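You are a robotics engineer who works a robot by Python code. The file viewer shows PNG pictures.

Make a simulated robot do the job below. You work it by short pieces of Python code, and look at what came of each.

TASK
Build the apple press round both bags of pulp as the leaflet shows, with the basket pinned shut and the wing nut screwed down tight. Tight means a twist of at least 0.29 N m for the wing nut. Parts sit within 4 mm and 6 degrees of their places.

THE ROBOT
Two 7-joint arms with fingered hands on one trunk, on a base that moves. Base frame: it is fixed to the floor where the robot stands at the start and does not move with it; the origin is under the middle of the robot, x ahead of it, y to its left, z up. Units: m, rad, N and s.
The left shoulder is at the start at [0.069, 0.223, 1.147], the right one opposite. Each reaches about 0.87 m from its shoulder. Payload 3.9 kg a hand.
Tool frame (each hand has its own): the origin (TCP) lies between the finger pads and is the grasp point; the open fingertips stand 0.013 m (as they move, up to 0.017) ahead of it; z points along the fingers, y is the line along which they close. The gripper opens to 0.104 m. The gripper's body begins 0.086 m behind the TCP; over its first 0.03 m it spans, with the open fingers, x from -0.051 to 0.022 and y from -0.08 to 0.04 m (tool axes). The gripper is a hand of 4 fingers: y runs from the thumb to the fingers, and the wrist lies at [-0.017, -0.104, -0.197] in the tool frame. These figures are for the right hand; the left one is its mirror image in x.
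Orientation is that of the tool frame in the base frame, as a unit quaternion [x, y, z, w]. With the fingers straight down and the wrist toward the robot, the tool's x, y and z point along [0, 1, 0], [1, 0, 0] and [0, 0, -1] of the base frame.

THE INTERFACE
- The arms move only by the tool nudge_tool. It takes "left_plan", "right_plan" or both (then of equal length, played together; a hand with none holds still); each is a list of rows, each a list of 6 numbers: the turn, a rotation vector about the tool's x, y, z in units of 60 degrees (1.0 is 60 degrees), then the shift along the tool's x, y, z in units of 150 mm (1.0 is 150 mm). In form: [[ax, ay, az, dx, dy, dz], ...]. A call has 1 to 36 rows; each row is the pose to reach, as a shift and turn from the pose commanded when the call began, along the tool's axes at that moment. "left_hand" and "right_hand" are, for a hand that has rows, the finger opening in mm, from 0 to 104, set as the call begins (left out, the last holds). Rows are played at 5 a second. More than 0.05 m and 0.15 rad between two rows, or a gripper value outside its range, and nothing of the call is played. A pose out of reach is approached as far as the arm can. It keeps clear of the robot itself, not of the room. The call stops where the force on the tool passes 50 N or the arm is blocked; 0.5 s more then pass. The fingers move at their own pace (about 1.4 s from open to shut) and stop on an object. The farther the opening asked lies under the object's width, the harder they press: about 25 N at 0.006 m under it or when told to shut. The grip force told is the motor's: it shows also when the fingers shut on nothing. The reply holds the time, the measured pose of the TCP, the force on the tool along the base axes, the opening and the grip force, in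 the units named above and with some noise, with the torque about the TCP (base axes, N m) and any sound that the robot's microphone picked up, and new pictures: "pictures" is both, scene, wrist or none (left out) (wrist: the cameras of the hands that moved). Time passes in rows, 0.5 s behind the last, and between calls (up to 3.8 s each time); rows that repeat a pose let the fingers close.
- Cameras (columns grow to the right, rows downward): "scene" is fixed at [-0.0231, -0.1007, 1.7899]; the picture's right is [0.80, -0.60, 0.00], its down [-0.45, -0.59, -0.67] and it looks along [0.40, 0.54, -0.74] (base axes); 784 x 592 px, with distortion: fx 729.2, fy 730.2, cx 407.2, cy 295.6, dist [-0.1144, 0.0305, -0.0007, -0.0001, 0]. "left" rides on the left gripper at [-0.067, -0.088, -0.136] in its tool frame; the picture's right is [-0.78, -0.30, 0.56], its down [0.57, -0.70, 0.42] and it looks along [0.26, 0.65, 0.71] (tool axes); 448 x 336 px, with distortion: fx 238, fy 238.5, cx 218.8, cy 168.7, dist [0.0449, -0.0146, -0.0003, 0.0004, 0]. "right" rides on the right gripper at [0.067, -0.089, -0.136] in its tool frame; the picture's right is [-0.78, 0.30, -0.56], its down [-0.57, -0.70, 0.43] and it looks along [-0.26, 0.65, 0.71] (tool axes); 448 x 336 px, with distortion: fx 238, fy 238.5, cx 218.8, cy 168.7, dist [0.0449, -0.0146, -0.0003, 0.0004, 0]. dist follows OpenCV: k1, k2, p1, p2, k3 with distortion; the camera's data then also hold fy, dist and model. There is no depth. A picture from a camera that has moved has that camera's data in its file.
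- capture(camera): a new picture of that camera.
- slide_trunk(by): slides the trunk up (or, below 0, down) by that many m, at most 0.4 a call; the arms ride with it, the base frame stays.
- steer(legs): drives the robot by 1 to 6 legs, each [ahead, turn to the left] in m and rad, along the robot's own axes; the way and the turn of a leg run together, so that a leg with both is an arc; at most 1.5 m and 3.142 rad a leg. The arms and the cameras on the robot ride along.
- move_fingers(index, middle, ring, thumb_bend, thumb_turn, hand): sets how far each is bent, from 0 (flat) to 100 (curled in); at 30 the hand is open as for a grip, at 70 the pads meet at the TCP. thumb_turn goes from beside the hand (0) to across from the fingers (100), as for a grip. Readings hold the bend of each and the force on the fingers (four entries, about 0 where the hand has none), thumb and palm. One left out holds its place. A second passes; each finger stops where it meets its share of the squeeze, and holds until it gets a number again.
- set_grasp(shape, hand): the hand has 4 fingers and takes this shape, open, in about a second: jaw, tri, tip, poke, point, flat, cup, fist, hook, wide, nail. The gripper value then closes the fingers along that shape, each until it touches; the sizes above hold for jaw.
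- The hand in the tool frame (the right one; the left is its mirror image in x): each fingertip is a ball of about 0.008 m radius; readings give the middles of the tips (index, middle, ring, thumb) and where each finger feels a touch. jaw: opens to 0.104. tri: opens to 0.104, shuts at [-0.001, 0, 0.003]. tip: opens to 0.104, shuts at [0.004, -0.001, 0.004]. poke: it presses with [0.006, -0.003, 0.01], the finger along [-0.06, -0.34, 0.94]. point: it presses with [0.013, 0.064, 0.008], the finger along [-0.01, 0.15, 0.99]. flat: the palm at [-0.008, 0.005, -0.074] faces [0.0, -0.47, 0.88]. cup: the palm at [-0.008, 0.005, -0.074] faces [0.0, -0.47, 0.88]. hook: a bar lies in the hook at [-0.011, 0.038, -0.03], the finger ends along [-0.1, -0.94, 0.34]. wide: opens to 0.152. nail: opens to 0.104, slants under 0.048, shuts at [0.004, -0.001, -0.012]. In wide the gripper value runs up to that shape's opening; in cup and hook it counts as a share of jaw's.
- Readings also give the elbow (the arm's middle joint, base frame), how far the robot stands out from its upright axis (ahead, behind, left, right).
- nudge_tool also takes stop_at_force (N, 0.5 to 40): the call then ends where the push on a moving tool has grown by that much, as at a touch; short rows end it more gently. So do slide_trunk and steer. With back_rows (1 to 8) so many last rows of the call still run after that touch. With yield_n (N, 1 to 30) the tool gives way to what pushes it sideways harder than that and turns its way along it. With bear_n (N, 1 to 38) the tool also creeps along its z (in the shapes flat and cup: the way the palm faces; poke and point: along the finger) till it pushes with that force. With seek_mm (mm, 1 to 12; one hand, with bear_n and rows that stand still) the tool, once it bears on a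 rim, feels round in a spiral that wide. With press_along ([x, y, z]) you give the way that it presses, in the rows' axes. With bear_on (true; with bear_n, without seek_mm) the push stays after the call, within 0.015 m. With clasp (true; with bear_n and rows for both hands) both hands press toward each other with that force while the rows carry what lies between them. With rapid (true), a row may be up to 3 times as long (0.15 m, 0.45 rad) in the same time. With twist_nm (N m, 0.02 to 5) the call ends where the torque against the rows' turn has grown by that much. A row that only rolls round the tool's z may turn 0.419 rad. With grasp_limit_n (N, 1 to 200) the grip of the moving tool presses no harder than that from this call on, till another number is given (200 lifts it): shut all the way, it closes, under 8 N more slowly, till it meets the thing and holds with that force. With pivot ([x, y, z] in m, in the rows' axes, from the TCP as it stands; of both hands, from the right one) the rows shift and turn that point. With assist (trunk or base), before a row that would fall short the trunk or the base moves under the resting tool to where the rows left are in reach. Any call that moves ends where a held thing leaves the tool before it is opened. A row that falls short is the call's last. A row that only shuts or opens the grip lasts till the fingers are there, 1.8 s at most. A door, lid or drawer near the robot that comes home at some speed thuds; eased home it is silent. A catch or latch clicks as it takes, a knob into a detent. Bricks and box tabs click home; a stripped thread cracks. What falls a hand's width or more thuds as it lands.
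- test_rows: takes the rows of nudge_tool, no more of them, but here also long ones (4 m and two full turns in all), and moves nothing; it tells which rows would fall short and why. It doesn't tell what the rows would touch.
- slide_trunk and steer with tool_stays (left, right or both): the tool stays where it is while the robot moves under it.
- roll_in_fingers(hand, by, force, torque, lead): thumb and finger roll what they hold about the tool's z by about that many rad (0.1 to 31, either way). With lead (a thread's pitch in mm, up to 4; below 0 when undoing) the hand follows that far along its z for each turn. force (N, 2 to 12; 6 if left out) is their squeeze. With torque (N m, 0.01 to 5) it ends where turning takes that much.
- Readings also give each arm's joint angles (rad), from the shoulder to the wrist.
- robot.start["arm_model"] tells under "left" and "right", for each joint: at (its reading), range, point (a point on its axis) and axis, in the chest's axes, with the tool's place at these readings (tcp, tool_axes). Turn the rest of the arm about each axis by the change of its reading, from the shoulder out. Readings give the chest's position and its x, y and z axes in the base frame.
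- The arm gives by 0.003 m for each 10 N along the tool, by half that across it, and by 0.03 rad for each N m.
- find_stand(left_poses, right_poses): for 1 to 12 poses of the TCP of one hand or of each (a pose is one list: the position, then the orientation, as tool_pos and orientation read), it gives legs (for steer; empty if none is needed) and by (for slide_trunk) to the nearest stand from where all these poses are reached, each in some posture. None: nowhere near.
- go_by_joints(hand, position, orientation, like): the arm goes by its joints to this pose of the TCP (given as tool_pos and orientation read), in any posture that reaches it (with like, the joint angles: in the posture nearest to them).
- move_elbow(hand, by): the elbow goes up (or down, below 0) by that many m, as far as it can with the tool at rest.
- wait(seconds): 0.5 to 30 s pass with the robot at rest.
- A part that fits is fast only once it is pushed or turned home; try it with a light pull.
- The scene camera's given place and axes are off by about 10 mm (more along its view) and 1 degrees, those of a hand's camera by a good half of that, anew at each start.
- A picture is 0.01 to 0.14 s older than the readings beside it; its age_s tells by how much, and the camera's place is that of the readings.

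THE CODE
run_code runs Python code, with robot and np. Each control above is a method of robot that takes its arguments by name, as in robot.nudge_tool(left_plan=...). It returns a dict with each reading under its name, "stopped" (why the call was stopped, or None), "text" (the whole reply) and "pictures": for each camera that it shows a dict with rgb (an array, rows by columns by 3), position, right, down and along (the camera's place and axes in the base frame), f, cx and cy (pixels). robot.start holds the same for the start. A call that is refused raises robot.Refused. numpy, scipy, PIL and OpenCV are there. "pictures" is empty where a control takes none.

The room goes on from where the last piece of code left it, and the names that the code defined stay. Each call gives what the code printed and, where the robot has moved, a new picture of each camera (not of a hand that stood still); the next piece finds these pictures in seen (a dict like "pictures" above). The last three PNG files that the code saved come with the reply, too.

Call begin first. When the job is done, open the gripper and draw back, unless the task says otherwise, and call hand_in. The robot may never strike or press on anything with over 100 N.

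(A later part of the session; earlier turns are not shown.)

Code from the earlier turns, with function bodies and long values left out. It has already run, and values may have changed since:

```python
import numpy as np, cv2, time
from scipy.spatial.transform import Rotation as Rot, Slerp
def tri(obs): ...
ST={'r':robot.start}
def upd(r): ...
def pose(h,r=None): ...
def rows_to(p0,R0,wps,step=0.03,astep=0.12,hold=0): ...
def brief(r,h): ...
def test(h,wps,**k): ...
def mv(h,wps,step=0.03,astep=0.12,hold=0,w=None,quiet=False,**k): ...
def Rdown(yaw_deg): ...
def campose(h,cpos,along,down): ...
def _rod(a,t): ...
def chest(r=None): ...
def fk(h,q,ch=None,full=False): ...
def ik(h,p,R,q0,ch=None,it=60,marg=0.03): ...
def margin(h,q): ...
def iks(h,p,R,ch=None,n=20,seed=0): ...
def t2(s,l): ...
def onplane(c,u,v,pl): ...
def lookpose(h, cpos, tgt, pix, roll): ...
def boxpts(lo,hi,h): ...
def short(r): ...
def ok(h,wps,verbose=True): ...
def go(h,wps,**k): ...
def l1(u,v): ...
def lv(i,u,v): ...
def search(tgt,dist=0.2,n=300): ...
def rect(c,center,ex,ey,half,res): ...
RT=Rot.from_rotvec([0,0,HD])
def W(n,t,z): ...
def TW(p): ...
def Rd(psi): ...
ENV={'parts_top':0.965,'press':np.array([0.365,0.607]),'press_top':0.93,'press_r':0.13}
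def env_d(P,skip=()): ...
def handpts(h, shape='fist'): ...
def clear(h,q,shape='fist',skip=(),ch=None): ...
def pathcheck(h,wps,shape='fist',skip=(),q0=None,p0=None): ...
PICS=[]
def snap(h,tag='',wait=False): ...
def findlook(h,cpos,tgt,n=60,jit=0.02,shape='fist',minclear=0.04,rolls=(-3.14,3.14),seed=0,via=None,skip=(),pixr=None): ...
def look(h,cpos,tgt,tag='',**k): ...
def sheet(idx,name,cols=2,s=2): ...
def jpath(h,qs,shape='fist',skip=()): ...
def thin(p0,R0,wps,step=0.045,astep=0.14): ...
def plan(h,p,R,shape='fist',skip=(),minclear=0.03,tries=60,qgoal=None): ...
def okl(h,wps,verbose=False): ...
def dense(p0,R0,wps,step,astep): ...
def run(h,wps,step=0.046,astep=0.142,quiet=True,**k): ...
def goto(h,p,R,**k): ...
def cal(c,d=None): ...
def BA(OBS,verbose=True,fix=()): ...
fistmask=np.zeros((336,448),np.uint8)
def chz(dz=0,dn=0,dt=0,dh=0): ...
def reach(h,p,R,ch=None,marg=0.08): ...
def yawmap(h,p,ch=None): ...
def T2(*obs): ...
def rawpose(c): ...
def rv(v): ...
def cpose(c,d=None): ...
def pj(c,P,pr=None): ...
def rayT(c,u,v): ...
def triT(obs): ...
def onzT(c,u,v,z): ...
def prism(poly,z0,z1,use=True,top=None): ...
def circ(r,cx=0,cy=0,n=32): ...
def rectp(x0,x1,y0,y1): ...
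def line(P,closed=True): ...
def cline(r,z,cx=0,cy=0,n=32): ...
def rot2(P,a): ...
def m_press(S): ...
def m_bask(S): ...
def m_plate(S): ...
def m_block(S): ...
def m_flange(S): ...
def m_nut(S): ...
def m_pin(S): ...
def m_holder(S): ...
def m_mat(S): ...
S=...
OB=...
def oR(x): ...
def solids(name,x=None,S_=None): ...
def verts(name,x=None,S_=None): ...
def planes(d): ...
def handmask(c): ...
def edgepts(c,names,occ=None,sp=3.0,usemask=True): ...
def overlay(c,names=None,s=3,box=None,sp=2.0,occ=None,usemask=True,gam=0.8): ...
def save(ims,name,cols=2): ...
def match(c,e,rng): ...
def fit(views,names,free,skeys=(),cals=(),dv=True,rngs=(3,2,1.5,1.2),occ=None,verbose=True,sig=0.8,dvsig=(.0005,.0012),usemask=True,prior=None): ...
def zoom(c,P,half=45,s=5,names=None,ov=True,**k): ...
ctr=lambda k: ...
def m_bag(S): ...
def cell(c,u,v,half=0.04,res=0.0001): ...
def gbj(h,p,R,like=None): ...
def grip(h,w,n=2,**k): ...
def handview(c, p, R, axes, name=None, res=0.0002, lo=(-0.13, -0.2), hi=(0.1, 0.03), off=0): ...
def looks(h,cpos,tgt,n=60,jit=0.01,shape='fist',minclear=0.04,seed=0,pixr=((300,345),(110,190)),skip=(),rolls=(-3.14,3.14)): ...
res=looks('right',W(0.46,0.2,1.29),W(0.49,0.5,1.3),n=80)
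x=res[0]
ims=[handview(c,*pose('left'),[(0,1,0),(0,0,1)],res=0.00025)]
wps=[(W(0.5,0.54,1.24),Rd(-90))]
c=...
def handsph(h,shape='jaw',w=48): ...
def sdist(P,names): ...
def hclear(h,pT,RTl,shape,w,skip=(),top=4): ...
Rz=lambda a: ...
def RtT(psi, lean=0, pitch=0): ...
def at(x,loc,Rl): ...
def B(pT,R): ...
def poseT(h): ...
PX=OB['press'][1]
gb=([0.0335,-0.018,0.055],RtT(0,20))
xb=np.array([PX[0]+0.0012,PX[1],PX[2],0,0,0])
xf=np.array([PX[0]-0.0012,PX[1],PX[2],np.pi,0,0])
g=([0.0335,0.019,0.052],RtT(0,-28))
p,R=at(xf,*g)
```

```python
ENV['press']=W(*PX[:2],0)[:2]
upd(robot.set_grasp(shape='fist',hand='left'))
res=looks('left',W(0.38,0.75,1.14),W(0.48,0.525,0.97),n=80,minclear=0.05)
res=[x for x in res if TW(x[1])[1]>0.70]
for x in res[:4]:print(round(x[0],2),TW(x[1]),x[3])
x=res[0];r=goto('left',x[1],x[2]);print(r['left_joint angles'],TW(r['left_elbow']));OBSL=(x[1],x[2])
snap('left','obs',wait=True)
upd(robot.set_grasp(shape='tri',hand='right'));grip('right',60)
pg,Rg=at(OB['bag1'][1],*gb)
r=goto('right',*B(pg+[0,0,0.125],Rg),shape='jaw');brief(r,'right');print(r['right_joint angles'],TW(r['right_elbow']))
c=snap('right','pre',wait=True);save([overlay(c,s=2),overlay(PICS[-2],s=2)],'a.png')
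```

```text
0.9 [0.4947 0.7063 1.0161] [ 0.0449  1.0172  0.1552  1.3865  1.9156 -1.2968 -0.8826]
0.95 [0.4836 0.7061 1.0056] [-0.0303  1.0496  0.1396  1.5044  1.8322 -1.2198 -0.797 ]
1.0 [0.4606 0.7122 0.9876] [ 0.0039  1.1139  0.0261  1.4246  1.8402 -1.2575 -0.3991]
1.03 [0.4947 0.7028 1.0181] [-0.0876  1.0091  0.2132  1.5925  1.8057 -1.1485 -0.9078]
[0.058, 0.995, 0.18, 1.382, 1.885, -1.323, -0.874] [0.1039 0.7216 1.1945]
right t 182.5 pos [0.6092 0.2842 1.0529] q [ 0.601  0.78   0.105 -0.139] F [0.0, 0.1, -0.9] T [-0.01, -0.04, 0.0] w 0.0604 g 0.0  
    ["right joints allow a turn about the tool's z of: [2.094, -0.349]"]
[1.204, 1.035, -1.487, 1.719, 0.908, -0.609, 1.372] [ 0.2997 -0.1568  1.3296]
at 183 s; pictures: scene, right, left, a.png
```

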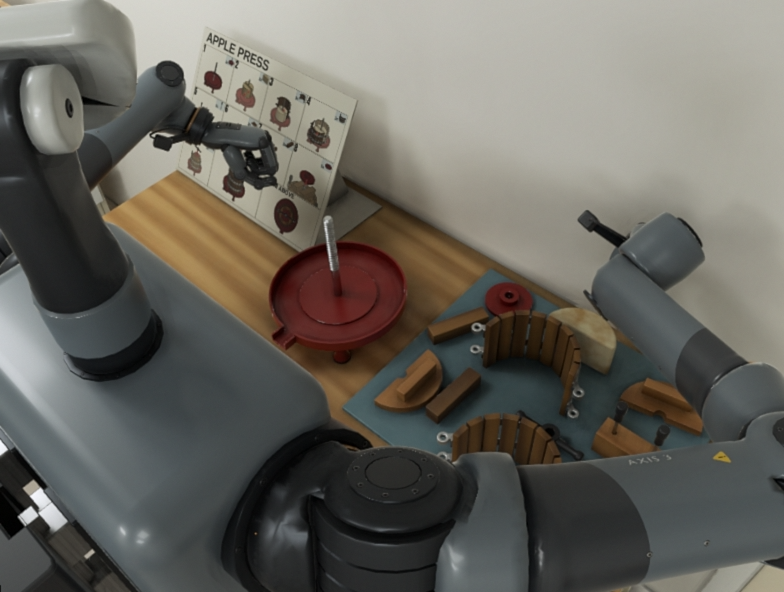

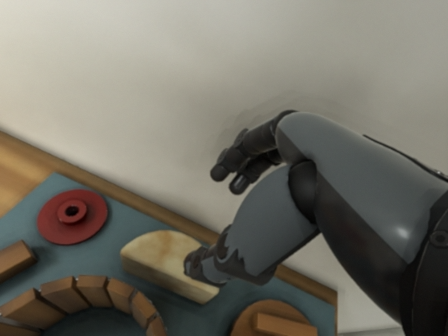

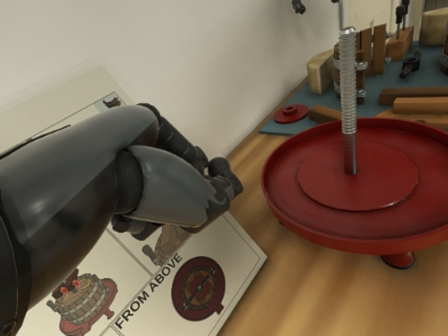

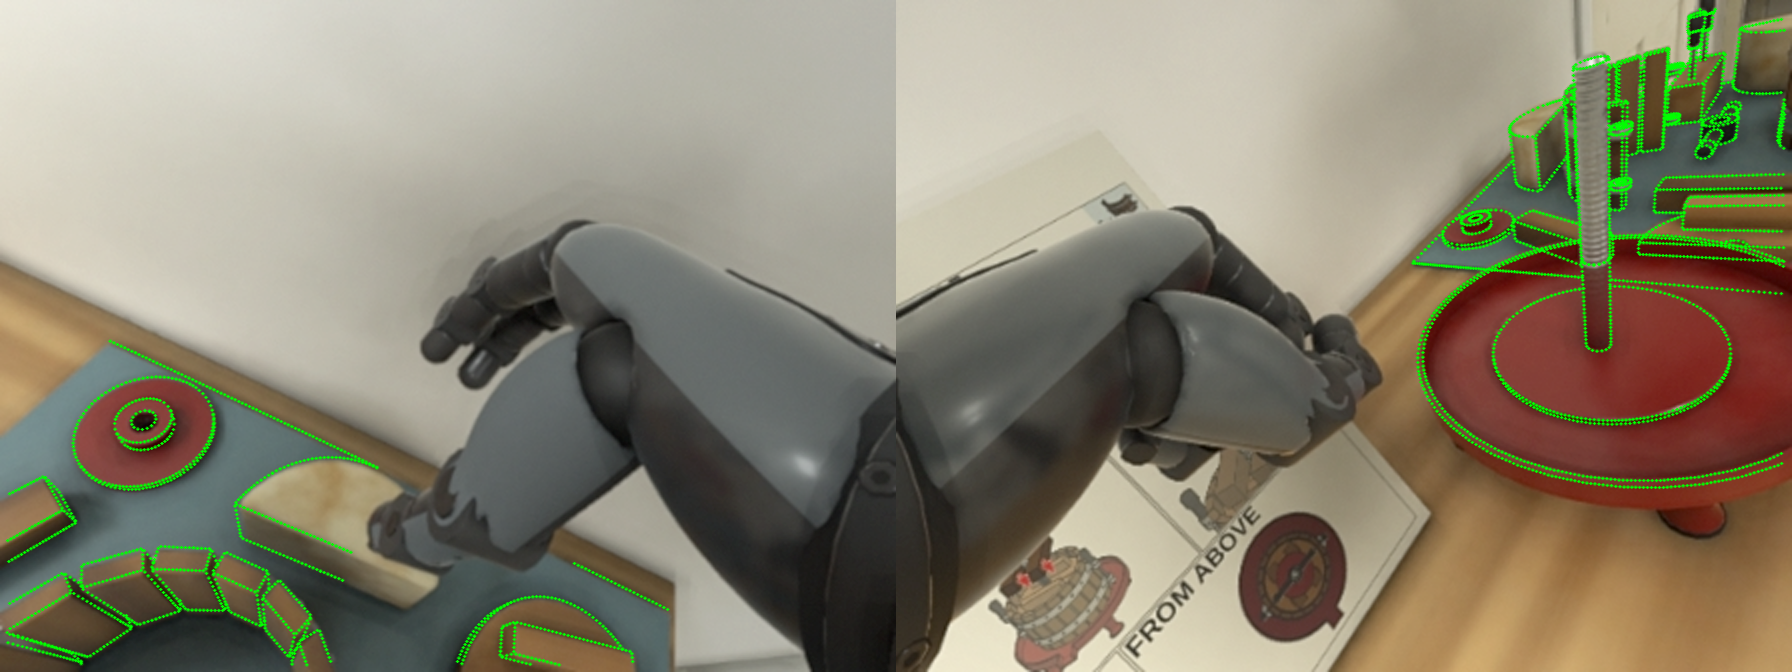

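```python
EST={}
def est(h):
    p,R=poseT(h)
    if h in EST and np.linalg.norm(EST[h][2]-p)<0.002 and (EST[h][3].inv()*R).magnitude()<0.01: return EST[h][:2]
    return p,R
def bT(h,r=None):
    r=r or ST['r'];p,R=poseT(h);y=R.apply([0,1,0]);z=R.apply([0,0,1])
    print(h,'t',r['time'],'p',p,'psi',round(np.degrees(np.arctan2(y[1],y[0])),1),'z',z.round(3),'F',TW(r[h+'_ft_force']).round(1),'T',TW(r[h+'_ft_torque']).round(2),'w',r[h+'_width'],'g',r[h+'_grasp_force'],'ff',r[h+'_finger forces'],('STOP: '+str(r['stopped'])) if r['stopped'] else '')
    extra=[l for l in r['text'].split('\n') if not any(l.startswith(k) for k in ('time','left_','right_','trunk travel','robot x','stands out','chest ')) and 'allow a turn' not in l]
    if extra: print('   ',extra)
def mT(h,wps,step=0.02,astep=0.1,hold=1,w=None,quiet=False,check=True,**k):
    p0,R0=est(h);wps=[(np.array(p,float),R) for p,R in wps];rows=rows_to(p0,R0,wps,step,astep,hold);assert len(rows)<=36,len(rows)
    if check:
        t=robot.test_rows(**{h+'_plan':rows})['text']
        if 'every row is in reach' not in t: print(t.split('\n')[0]);raise RuntimeError('not in reach')
    kw={h+'_plan':rows,**k}
    if w is not None: kw[h+'_hand']=w
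    r=upd(robot.nudge_tool(**kw));pm,Rm=poseT(h);pt,Rt=dense(p0,R0,wps,10,10)[-1]
    if r['stopped'] or short(r) or any(x in k for x in('bear_n','yield_n','pivot')) or np.linalg.norm(pm-pt)>0.006: EST.pop(h,None)
    else:
        g=0.3 if np.linalg.norm(r[h+'_ft_force'])<4 else 0
        EST[h]=(pt+g*(pm-pt),Rt*Rot.from_rotvec(g*(Rt.inv()*Rm).as_rotvec()),pm,Rm)
    if not quiet or r['stopped'] or short(r): bT(h,r)
    return r
def rel(h,d,**k):
    p,R=est(h);return mT(h,[(p+np.array(d,float),R)],**k)
def handmask(c):
    if 'mask' in c: return c['mask']
    H,Wd=c['rgb'].shape[:2];m=np.zeros((H,Wd),np.uint8)
    if 'hands' not in c:
        if c['cam']=='scene':return m
        m=fistmask
        return np.roll(m[:,::-1],(8,-8),(0,1))|m[:,::-1] if c['cam']=='right' else m
    p,R=cpose(c)
    for h,(hp,hR,shape,w) in c['hands'].items():
        if shape=='fist' and h==c['cam']:
            f=fistmask;m|=(np.roll(f[:,::-1],(8,-8),(0,1))|f[:,::-1]) if h=='right' else f;continue
        L=handsph(h,shape,w)
        if h==c['cam']:L=L[:-7]
        P=hp+hR.apply(L[:,:3])
        for Pc,rad in zip(P,L[:,3]+0.0012):
            d=Pc-p;D=np.linalg.norm(d)
            if (d@R)[2]<0.02 or D<rad*1.1:continue
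            d/=D;a=np.cross(d,[0.3,0.5,0.8]);a/=np.linalg.norm(a);b=np.cross(d,a);A=np.arange(16)*np.pi/8
            Q=Pc+rad*D/np.sqrt(D*D-rad*rad)*(np.cos(A)[:,None]*a+np.sin(A)[:,None]*b)
            if ((Q-p)@R)[:,2].min()<0.005:continue
            cv2.fillConvexPoly(m,cv2.convexHull(np.clip(pj(c,Q),-2000,2000).astype(np.int32)),1)
    c['mask']=m;return m
def snap(h,tag='',wait=False):
    if wait: upd(robot.wait(seconds=0.5))
    c=robot.capture(camera=h)['pictures'][h];c['cam']=h;c['tag']=tag;r=ST['r']
    if h!='scene': c['tp'],c['tR']=pose(h);c['tips']=np.array(r[h+'_fingertips'])
    c['hands']={k:(*poseT(k),r[k+'_shape'],r[k+'_width']*1e3) for k in('left','right')}
    PICS.append(c);return c
r=mT('right',[(pg+[0,0,0.05],Rg)])
r=mT('right',[(pg,Rg)],step=0.005,stop_at_force=4)
c=snap('right','at',wait=True);save([overlay(c,s=3)],'a.png')
```

```text
right t 184.3 p [0.6536 0.1491 0.9733] psi 2.8 z [-0.016  0.338 -0.941] F [-0.2 -0.1  0. ] T [-0.02  0.04  0.02] w 0.0604 g 0.1 ff [0.1, 0.0, 0.0, 0.1, 0.0, 0.0] 
right t 186.8 p [0.6546 0.1502 0.9243] psi 2.8 z [-0.016  0.338 -0.941] F [-0.6  0.2  0.6] T [-0.05 -0.01 -0.02] w 0.0604 g 0.2 ff [0.1, 0.0, 0.0, 0.0, 0.0, 0.0]
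at 187 s; pictures: scene, right, a.png
```

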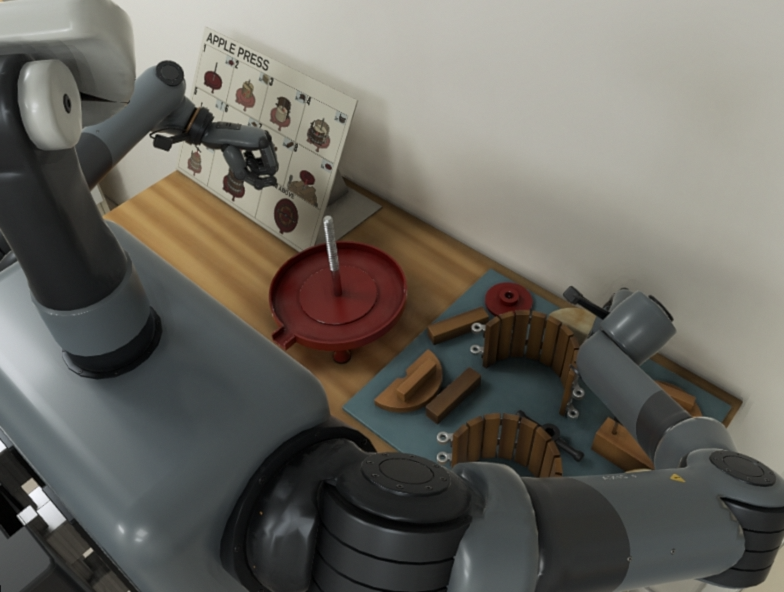

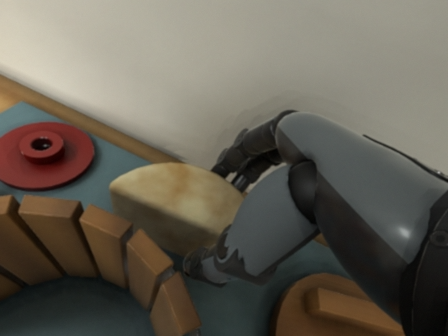

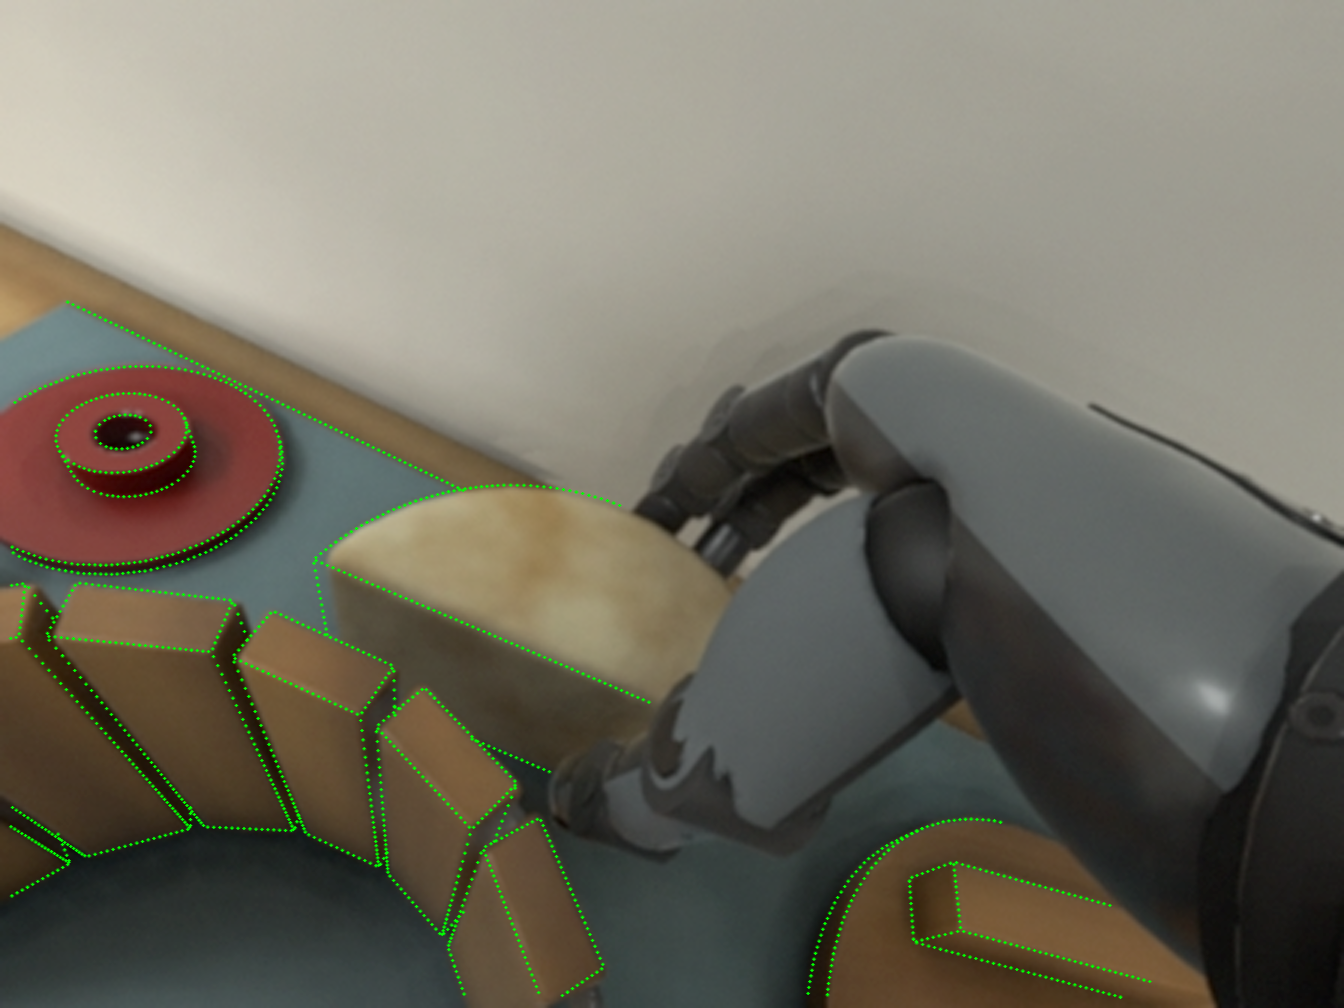

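```python
def hold(h,w,n=3,**k):
    p,R=est(h);return mT(h,[(p,R)],hold=n-1,w=w,check=False,**k)
def tips(h): print('tips',(np.array(ST['r'][h+'_fingertips'])*1e3).round(1).tolist(),ST['r'][h+'_bend'],{k:v for k,v in ST['r'].items() if 'touch' in k and k.startswith(h)})
r=hold('right',30,n=6,grasp_limit_n=16);tips('right')
c1=snap('right','closed',wait=True)
r=rel('right',[0,0,0.02],step=0.005,hold=3);tips('right')
print(r['text'])
c2=snap('right','lift',wait=True)
xs=OB['bag1'][1].copy();im1=overlay(c1,['bag1'],s=4,box=(80,120,300,300));OB['bag1'][1][2]+=0.02
save([im1,overlay(c2,['bag1'],s=4,box=(80,120,300,300))],'a.png')
```

```text
right t 189.5 p [0.655  0.15   0.9243] psi 2.8 z [-0.016  0.338 -0.941] F [ 1.  -0.4 -0.5] T [ 0.01 -0.01  0.  ] w 0.0373 g 16.1 ff [8.6, 6.2, 0.0, 0.0, 14.6, 0.0] 
tips [[9.0, 29.2, 4.2], [-11.1, 23.3, 3.3], [-30.0, -6.0, -63.6], [-0.6, -29.3, 2.6]] [54.0, 58.0, 100.0, 56.0, 100.0] {'right_touch': [[0.0095, 0.0238, 0.0052], [-0.0082, 0.0181, 0.0042], None, [-0.0004, -0.0224, 0.0028]]}
right t 191.8 p [0.6538 0.1502 0.9425] psi 2.9 z [-0.018  0.337 -0.941] F [ 0.8  0.1 -2.6] T [-0.03  0.01 -0.02] w 0.0369 g 16.2 ff [8.1, 6.6, 0.1, 0.1, 15.0, 0.0] 
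tips [[9.2, 28.7, 3.9], [-11.1, 23.3, 3.3], [-30.2, -4.5, -64.0], [-1.4, -28.8, 2.7]] [54.0, 59.0, 100.0, 57.0, 100.0] {'right_touch': [[0.0113, 0.0228, 0.0051], [-0.0097, 0.0177, 0.004], None, [0.0001, -0.0227, 0.0028]]}
time: 191.8
left_tool_pos: [0.3403, 0.7951, 1.019]
left_orientation: [0.832, 0.51, -0.068, 0.207]
left_ft_force: [1.0, 0.5, 0.1]
left_mean force: [0.03, 0.25, 0.07]
left_ft_torque: [0.02, -0.03, 0.01]
left_width: 0.0001
left_grasp_force: 0.0
left_shape: fist
left_bend: [99.0, 100.0, 100.0, 85.0, 84.0]
left_finger forces: [0.0, 0.0, 0.0, 0.0, 0.0, 0.1]
left_fingertips: [[-0.0078, -0.0048, -0.0553], [0.0117, -0.0069, -0.0554], [0.029, -0.0105, -0.0611], [-0.0208, 0.0162, -0.0179]]
left_joint angles: [0.056, 0.997, 0.182, 1.386, 1.885, -1.323, -0.873]
left_elbow: [-0.0533, 0.7299, 1.1943]
right_tool_pos: [0.6083, 0.2829, 0.9425]
right_orientation: [0.6, 0.781, 0.104, -0.136]
right_ft_force: [0.8, 0.3, -2.6]
right_mean force: [0.01, -0.29, -2.79]
right_ft_torque: [-0.03, 0.0, -0.02]
right_width: 0.0369
right_grasp_force: 16.2
right_shape: tri
right_bend: [54.0, 59.0, 100.0, 57.0, 100.0]
right_finger forces: [8.1, 6.6, 0.1, 0.1, 15.0, 0.0]
right_fingertips: [[0.0092, 0.0287, 0.0039], [-0.0111, 0.0233, 0.0033], [-0.0302, -0.0045, -0.064], [-0.0014, -0.0288, 0.0027]]
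right_touch: [[0.0113, 0.0228, 0.0051], [-0.0097, 0.0177, 0.004], -, [0.0001, -0.0227, 0.0028]]
right_joint angles: [0.997, 0.866, -1.48, 1.492, 0.67, -0.483, 1.426]
right_elbow: [0.3172, -0.0664, 1.2584]
right joints allow a turn about the tool's z of: [1.92, -1.222]
trunk travel left (down, up): [-0.798, 0.142]
robot x, y, heading: [-0.0651, 0.2419, 0.204]
stands out: [0.728, 0.24, 0.667, 0.46]
chest position: [-0.0617, 0.2461, 1.3458]
chest axes: [[0.9785, 0.2062, -0.0006], [-0.2062, 0.9785, 0.0], [0.0005, 0.0002, 1.0]]
at 192 s; pictures: scene, right, a.png
```

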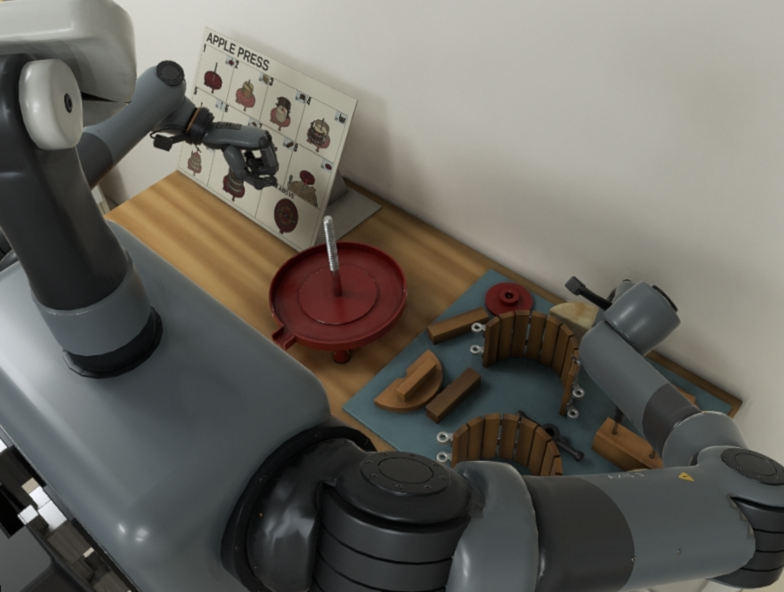

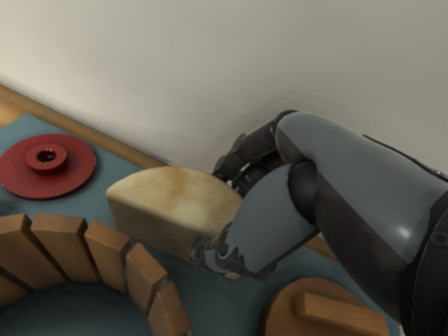

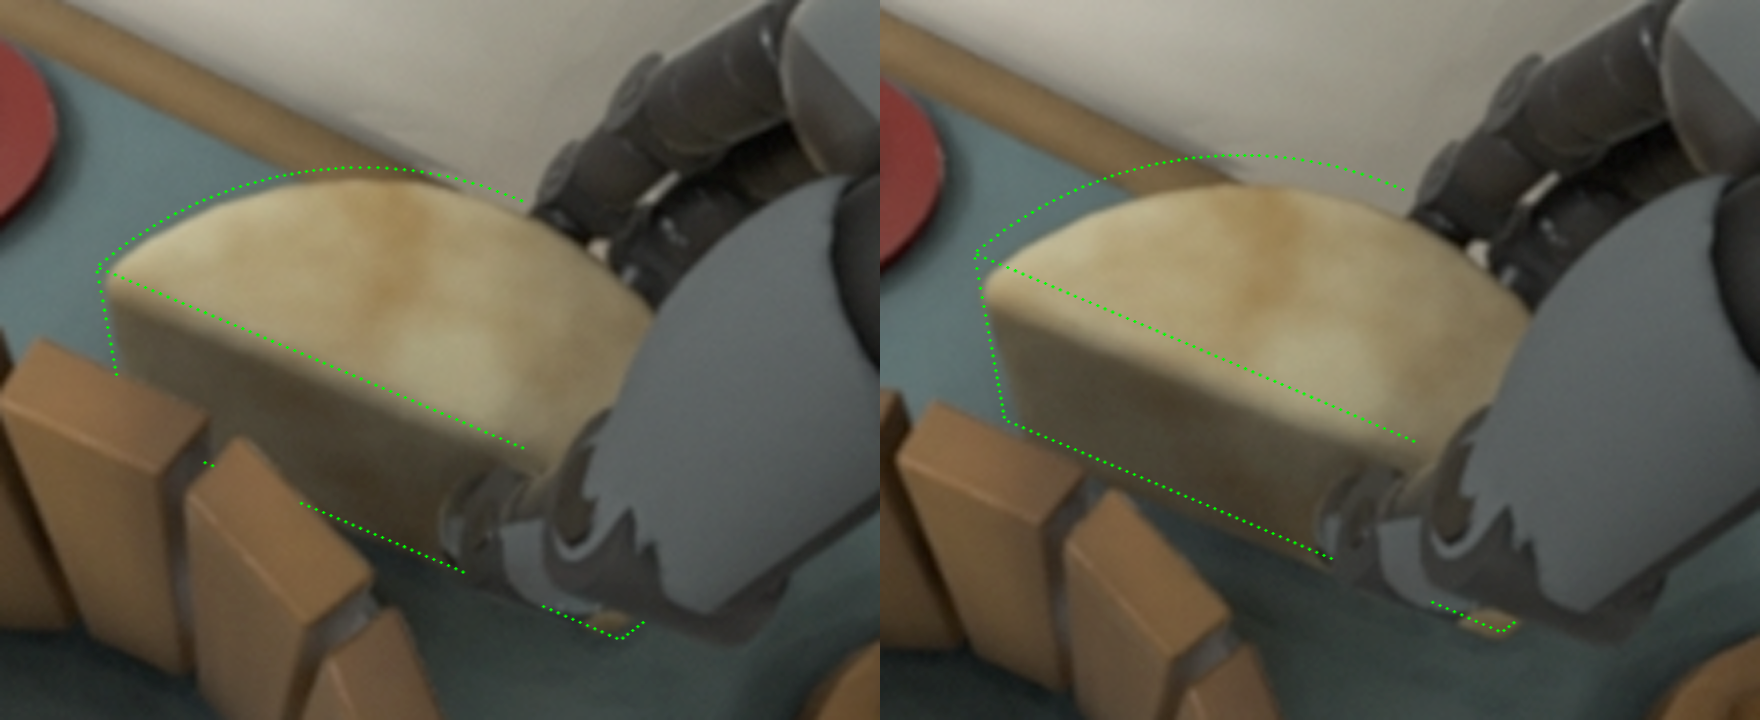

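```python
HELD={}
def attach(h,k):
    p,R=poseT(h);x=OB[k][1];HELD[h]=(k,R.inv().apply(x[:3]-p),R.inv()*Rot.from_matrix(oR(x)))
def x_of(p,R):
    M=R.as_matrix();z=M[:,2];ax=np.cross([0,0,1.],z);s=np.linalg.norm(ax);tl=ax/max(s,1e-12)*np.arctan2(s,z[2]);Y=rv(-tl)@M
    return np.r_[p,np.arctan2(Y[1,0],Y[0,0]),tl[:2]]
def carry(h):
    k,lp,lR=HELD[h];p,R=poseT(h);OB[k][1][:]=x_of(p+R.apply(lp),R*lR)
def toolfor(h,x):
    k,lp,lR=HELD[h];R=Rot.from_matrix(oR(x))*lR.inv();return x[:3]-R.apply(lp),R
def shots(cams=('right','left','scene'),tag=''):
    upd(robot.wait(seconds=0.5));return [snap(k,tag) for k in cams]
OB['bag1'][1][2]=0.871+0.0175;OB['bag1'][1][0]-=0.001
fit([c2],['bag1'],{'bag1':range(6)},dv=False,rngs=(6,4,3,2),prior=[.002,.002,.002,.03,.05,.05])
attach('right','bag1')
r=rel('right',[0,0,0.115],step=0.015)
ph,Rh=at(xb,*gb)
r=mT('right',[(np.array([0.56,0.40,1.06]),Rh),(ph+[0.012,-0.012,0.045],Rh)],step=0.025)
carry('right');cs=shots()
save([zoom(c,ctr('bag1'),80 if c['cam']!='scene' else 50,4 if c['cam']!='scene' else 6,names=['bag1','press']) for c in cs],'a.png',3)
```

```text
n 118 median|e| 0.26
  bag1 [0.6196 0.1652 0.8836] [ 4.2 -1.4 -1. ] sd [0.34, 0.37, 0.69, 0.41, 1.01, 0.23]
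right t 194.4 p [0.6536 0.1493 1.0614] psi 2.8 z [-0.02  0.34 -0.94] F [ 0.4 -0.1 -2.9] T [-0.05 -0.05 -0.05] w 0.0362 g 15.5 ff [7.9, 6.3, 0.0, 0.0, 14.5, 0.0] 
right t 198.3 p [0.5128 0.4961 1.0138] psi 0.3 z [ 0.003  0.343 -0.939] F [-1.   0.7 -1.5] T [0.   0.   0.02] w 0.036 g 15.6 ff [7.9, 6.2, 0.0, 0.0, 14.4, 0.0]
at 199 s; pictures: scene, right, a.png
```

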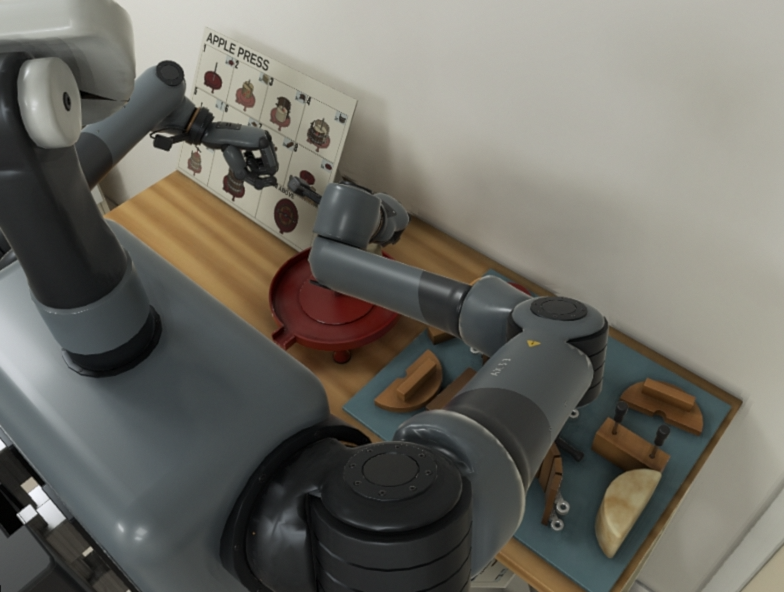

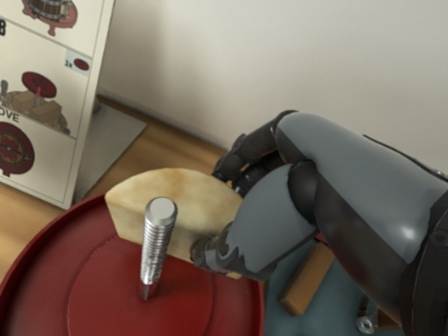

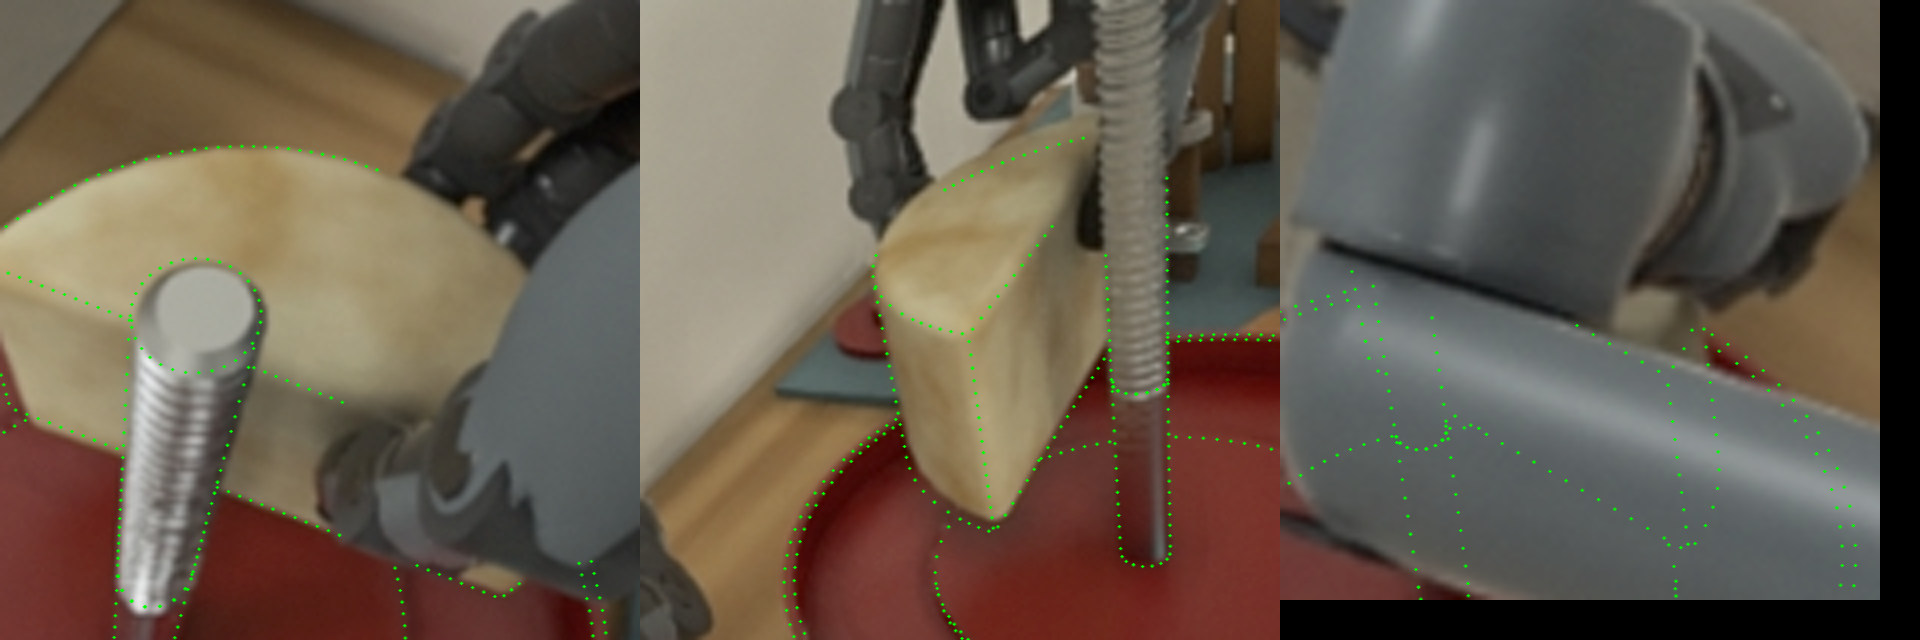

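```python
def m_bag(S):
    a=np.arccos((S['gX']+0.003)/S['gR']);A=np.linspace(-a,a,25);P=np.c_[S['gR']*np.cos(A),S['gR']*np.sin(A)]
    y=P[-1,1]-0.003;P=np.vstack([P,[[S['gX'],y],[S['gX'],-y]]])
    return [prism(P,0.001,S['gH'])]
OB['bag1'][0]=OB['bag2'][0]=m_bag;S['gX']=0.0115
def refit(h,cs,others=('press',),rngs=(4,3,2,1.5),prior=None):
    k=HELD[h][0];fit(cs,[k,*others],{k:range(6)},rngs=rngs,prior=prior);attach(h,k)
refit('right',cs[:2]);print([(c['dv']*1e3).round(1) for c in cs[:2]])
xb=np.array([PX[0]+0.001,PX[1],PX[2],0,0,0])
p,R=toolfor('right',xb);print(p,hclear('right',p,R,'tri',42,skip=('bag1',),top=2))
r=mT('right',[(p+[0.002,-0.002,0.03],R),(p+[0,0,0.008],R)],step=0.006,stop_at_force=4)
carry('right');cs=shots(('right','left'));refit('right',cs)
save([zoom(c,ctr('bag1'),90,4,names=['bag1','press']) for c in cs],'a.png',3)
```

```text
n 990 median|e| 0.26
  bag1 [0.4779 0.5106 0.958 ] [ 1.8 -5.4 -1.8] sd [0.17, 0.21, 0.22, 0.19, 0.27, 0.18]
[array([-0.7, -0.7,  0. ,  0.1,  1.2, -1.1]), array([ 0.3,  0.3, -0.1, -0.8,  0.4,  0.6])]
[0.5019 0.5045 0.9667] [(4.9, 'press', [0.0, -29.0, 3.0]), (78.1, 'mat', [-11.0, 29.0, 4.0])]
right t 201.1 p [0.5004 0.5036 0.975 ] psi -1.2 z [-0.016  0.436 -0.9  ] F [-0.2  0.1 -2.7] T [-0.07  0.    0.02] w 0.036 g 15.9 ff [7.8, 6.4, 0.1, 0.0, 14.4, 0.1] 
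n 1069 median|e| 0.25
  bag1 [0.4648 0.5225 0.9211] [ 0.2 -0.2  0.1] sd [0.15, 0.21, 0.22, 0.18, 0.27, 0.18]
at 202 s; pictures: scene, right, a.png
```

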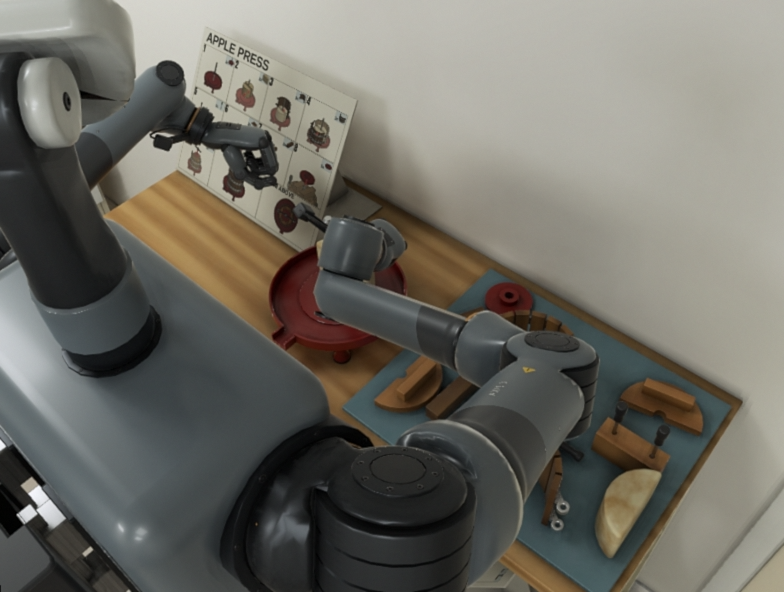

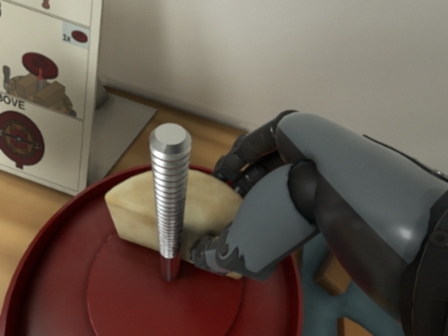

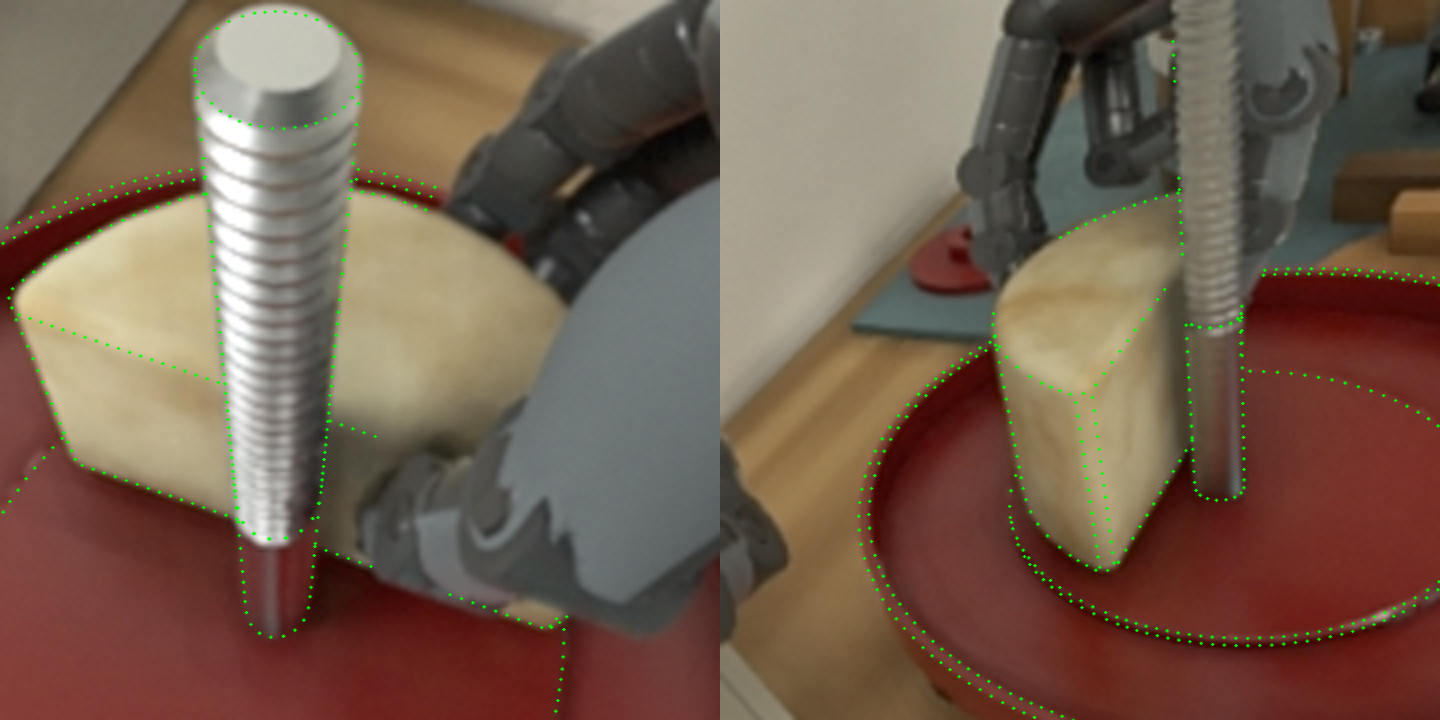

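```python
p,R=toolfor('right',xb);pm,Rm=poseT('right');pe,Re=est('right');d=pe-pm
r=mT('right',[(p+d+[0,0,0.004],R)],step=0.002)
r=mT('right',[(p+d+[0,0,-0.004],R)],step=0.001,stop_at_force=3.5)
r=upd(robot.wait(seconds=0.5));print(r['right_mean force'] if 'right_mean force' in r else r['right_ft_force'])
carry('right');cs=shots(('right','left'));refit('right',cs)
```

```text
right t 202.5 p [0.5011 0.5061 0.9715] psi -1.2 z [-0.016  0.436 -0.9  ] F [-0.4  0.2 -2.4] T [-0.07  0.01  0.  ] w 0.0363 g 15.9 ff [8.7, 5.9, 0.0, 0.1, 14.5, 0.0] 
right t 204.1 p [0.5024 0.5052 0.9703] psi -1.2 z [-0.018  0.435 -0.9  ] F [ 0.4  0.2 -1.1] T [-0.03  0.01  0.  ] w 0.0366 g 16.3 ff [8.5, 5.9, 0.0, 0.0, 15.0, 0.1] STOP: stopped in row 5 (right hand): the force on the tool changed by as much as was asked; the commanded pose now lies on the row's line, as far along as the tool got
    ["stopped in row 5 (right hand): the force on the tool changed by as much as was asked; the commanded pose now lies on the row's line, as far along as the tool got"]
[-0.55, -0.11, -1.62]
n 1043 median|e| 0.25
  bag1 [0.4671 0.5243 0.9165] [ 0.3 -0.9 -0.1] sd [0.16, 0.21, 0.22, 0.19, 0.28, 0.18]
at 205 s; pictures: scene, right
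```

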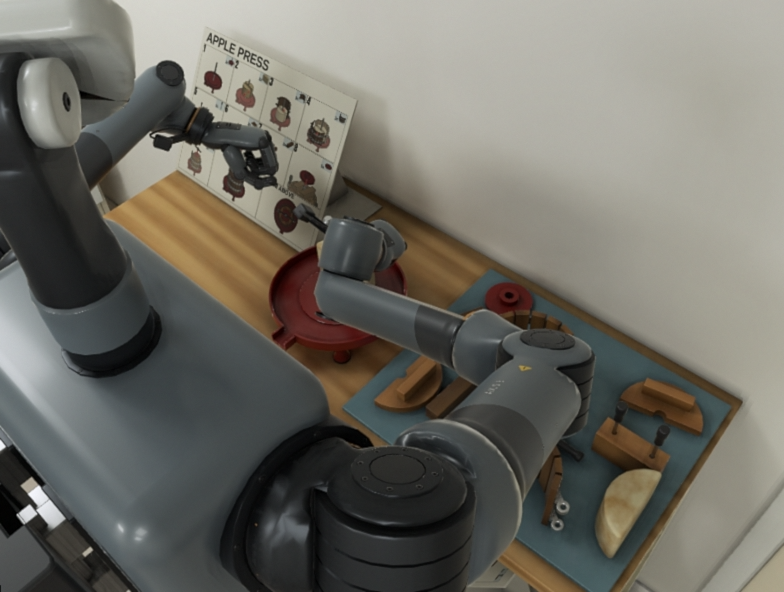

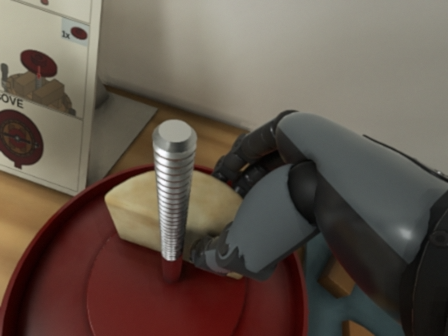

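```python
r=rel('right',[-0.0005,0.0003,-0.0007],hold=2)
r=hold('right',56,n=4);tips('right')
r=rel('right',[0,-0.015,0.035],step=0.006)
r=rel('right',[0,-0.07,0.07],step=0.02)
HELD.pop('right');cs=shots(('right','left'))
fit(cs,['bag1','press'],{'bag1':(0,1,2,3)} if not OB['bag1'][1].__setitem__(slice(4,6),0) else None)
save([zoom(c,ctr('bag1'),90,4,names=['bag1','press']) for c in cs],'a.png',3)
```

```text
right t 205.7 p [0.503  0.5051 0.9697] psi -1.2 z [-0.016  0.436 -0.9  ] F [-0.   0.8 -1.8] T [-0.09 -0.04  0.01] w 0.0366 g 16.0 ff [8.6, 6.1, 0.0, 0.0, 14.8, 0.0] 
right t 207.5 p [0.5026 0.5055 0.9696] psi -1.4 z [-0.014  0.437 -0.899] F [-0.   0.3 -0.1] T [-0.   -0.02  0.  ] w 0.057 g 0.0 ff [0.0, 0.0, 0.0, 0.0, 0.1, 0.1] 
tips [[9.4, 36.2, 4.2], [-10.8, 35.9, 3.7], [-30.2, -7.5, -54.1], [0.1, -37.1, 2.9]] [48.0, 49.0, 95.0, 47.0, 100.0] {}
right t 209.3 p [0.5011 0.4899 1.005 ] psi -1.6 z [-0.013  0.437 -0.899] F [ 0.2  0.5 -0.2] T [-0.02  0.01  0.01] w 0.057 g 0.0 ff [0.0, 0.0, 0.0, 0.0, 0.0, 0.0] 
right t 211.0 p [0.5011 0.421  1.0734] psi -1.5 z [-0.013  0.44  -0.898] F [ 0.4 -1.1 -0.4] T [-0.02  0.04  0.  ] w 0.057 g 0.1 ff [0.0, 0.0, 0.0, 0.0, 0.1, 0.0] 
n 1111 median|e| 0.26
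  bag1 [0.4662 0.5252 0.9165] [-0.2  0.   0. ] sd [0.15, 0.21, 0.3, 0.2]
at 211 s; pictures: scene, right, a.png
```

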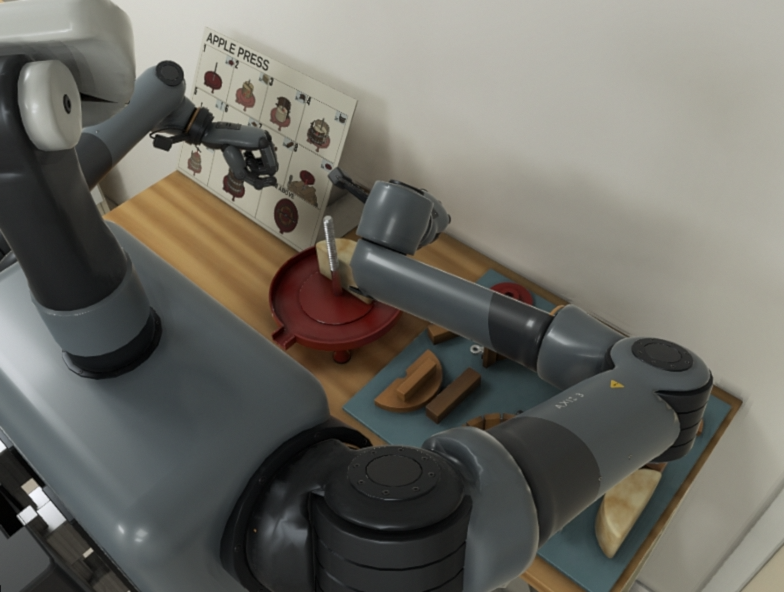

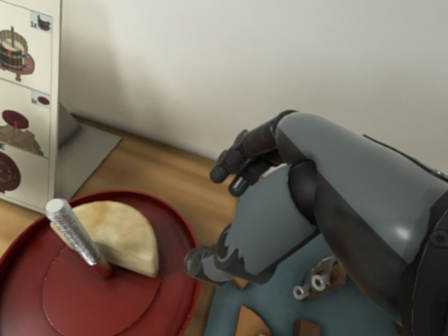

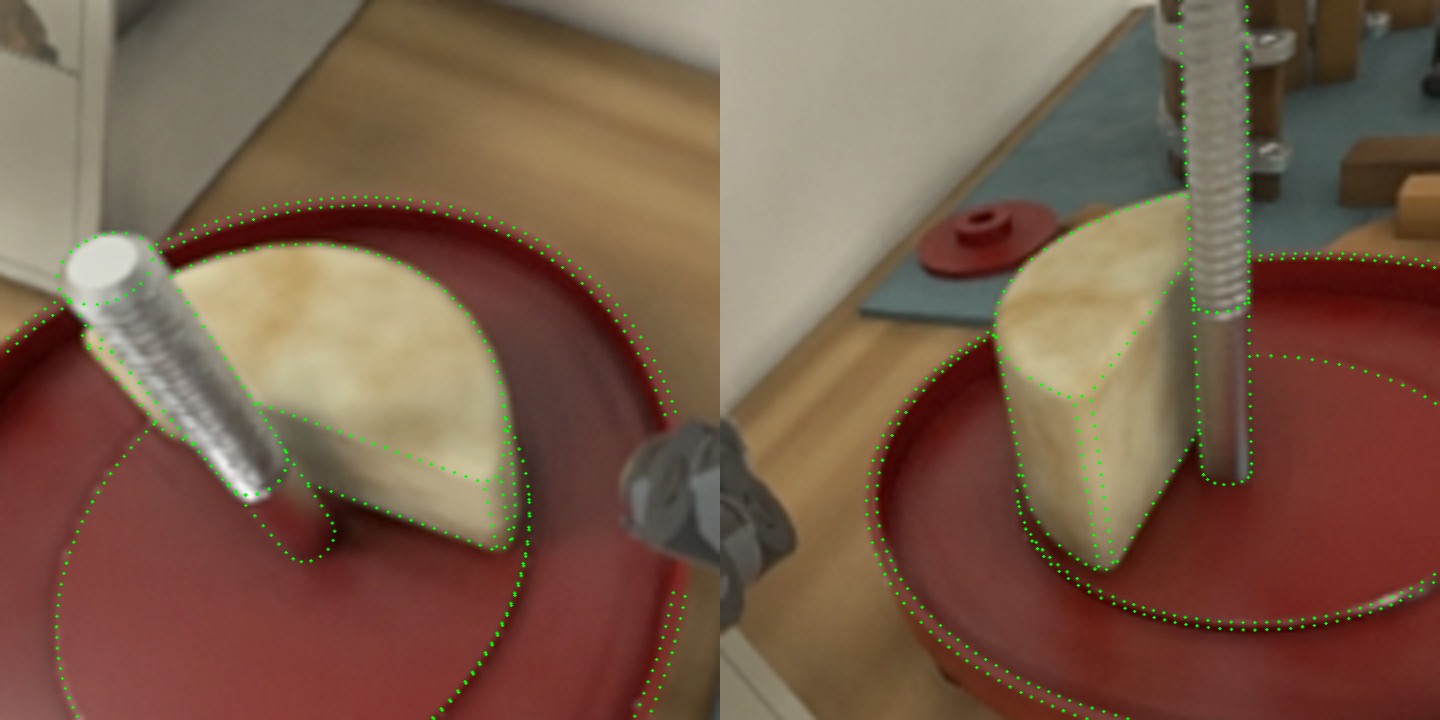

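```python
g2=([0.0345,0.019,0.054],RtT(0,-22))
pg,Rg=at(OB['bag2'][1],*g2);print(pg,[hclear('right',pg+[0,0,dz],Rg,'tri',58,top=3) for dz in(0,0.02,0.04)])
grip('right',58)
r=goto('right',*B(pg+[0,0,0.12],Rg),shape='jaw');bT('right');print(r['right_joint angles'],TW(r['right_elbow']))
c=snap('right','pre',wait=True);save([overlay(c,s=3)],'a.png')
```

```text
[ 0.419 -0.025  0.925] [[(4.1, 'bag2', [-11.0, 37.0, 4.0]), (6.9, 'B', [9.0, 46.0, -49.0]), (38.2, 'mat', [10.0, 37.0, 4.0])], [(4.1, 'bag2', [-11.0, 37.0, 4.0]), (10.5, 'B', [9.0, 53.0, -35.0]), (58.2, 'mat', [10.0, 37.0, 4.0])], [(10.5, 'B', [9.0, 53.0, -35.0]), (12.2, 'bag2', [10.0, 37.0, 4.0]), (69.9, 'hold', [-11.0, 37.0, 4.0])]]
right t 215.6 p [ 0.4186 -0.0251  1.0454] psi 92.1 z [ 0.378  0.014 -0.926] F [-0.2  0.6  0.6] T [0.02 0.01 0.01] w 0.0586 g 0.1 ff [0.0, 0.1, 0.1, 0.0, 0.1, 0.0] 
[1.836, 1.841, -2.578, 2.077, -0.4, 0.476, 0.785] [ 0.1076 -0.2425  1.4378]
at 216 s; pictures: scene, right, a.png
```

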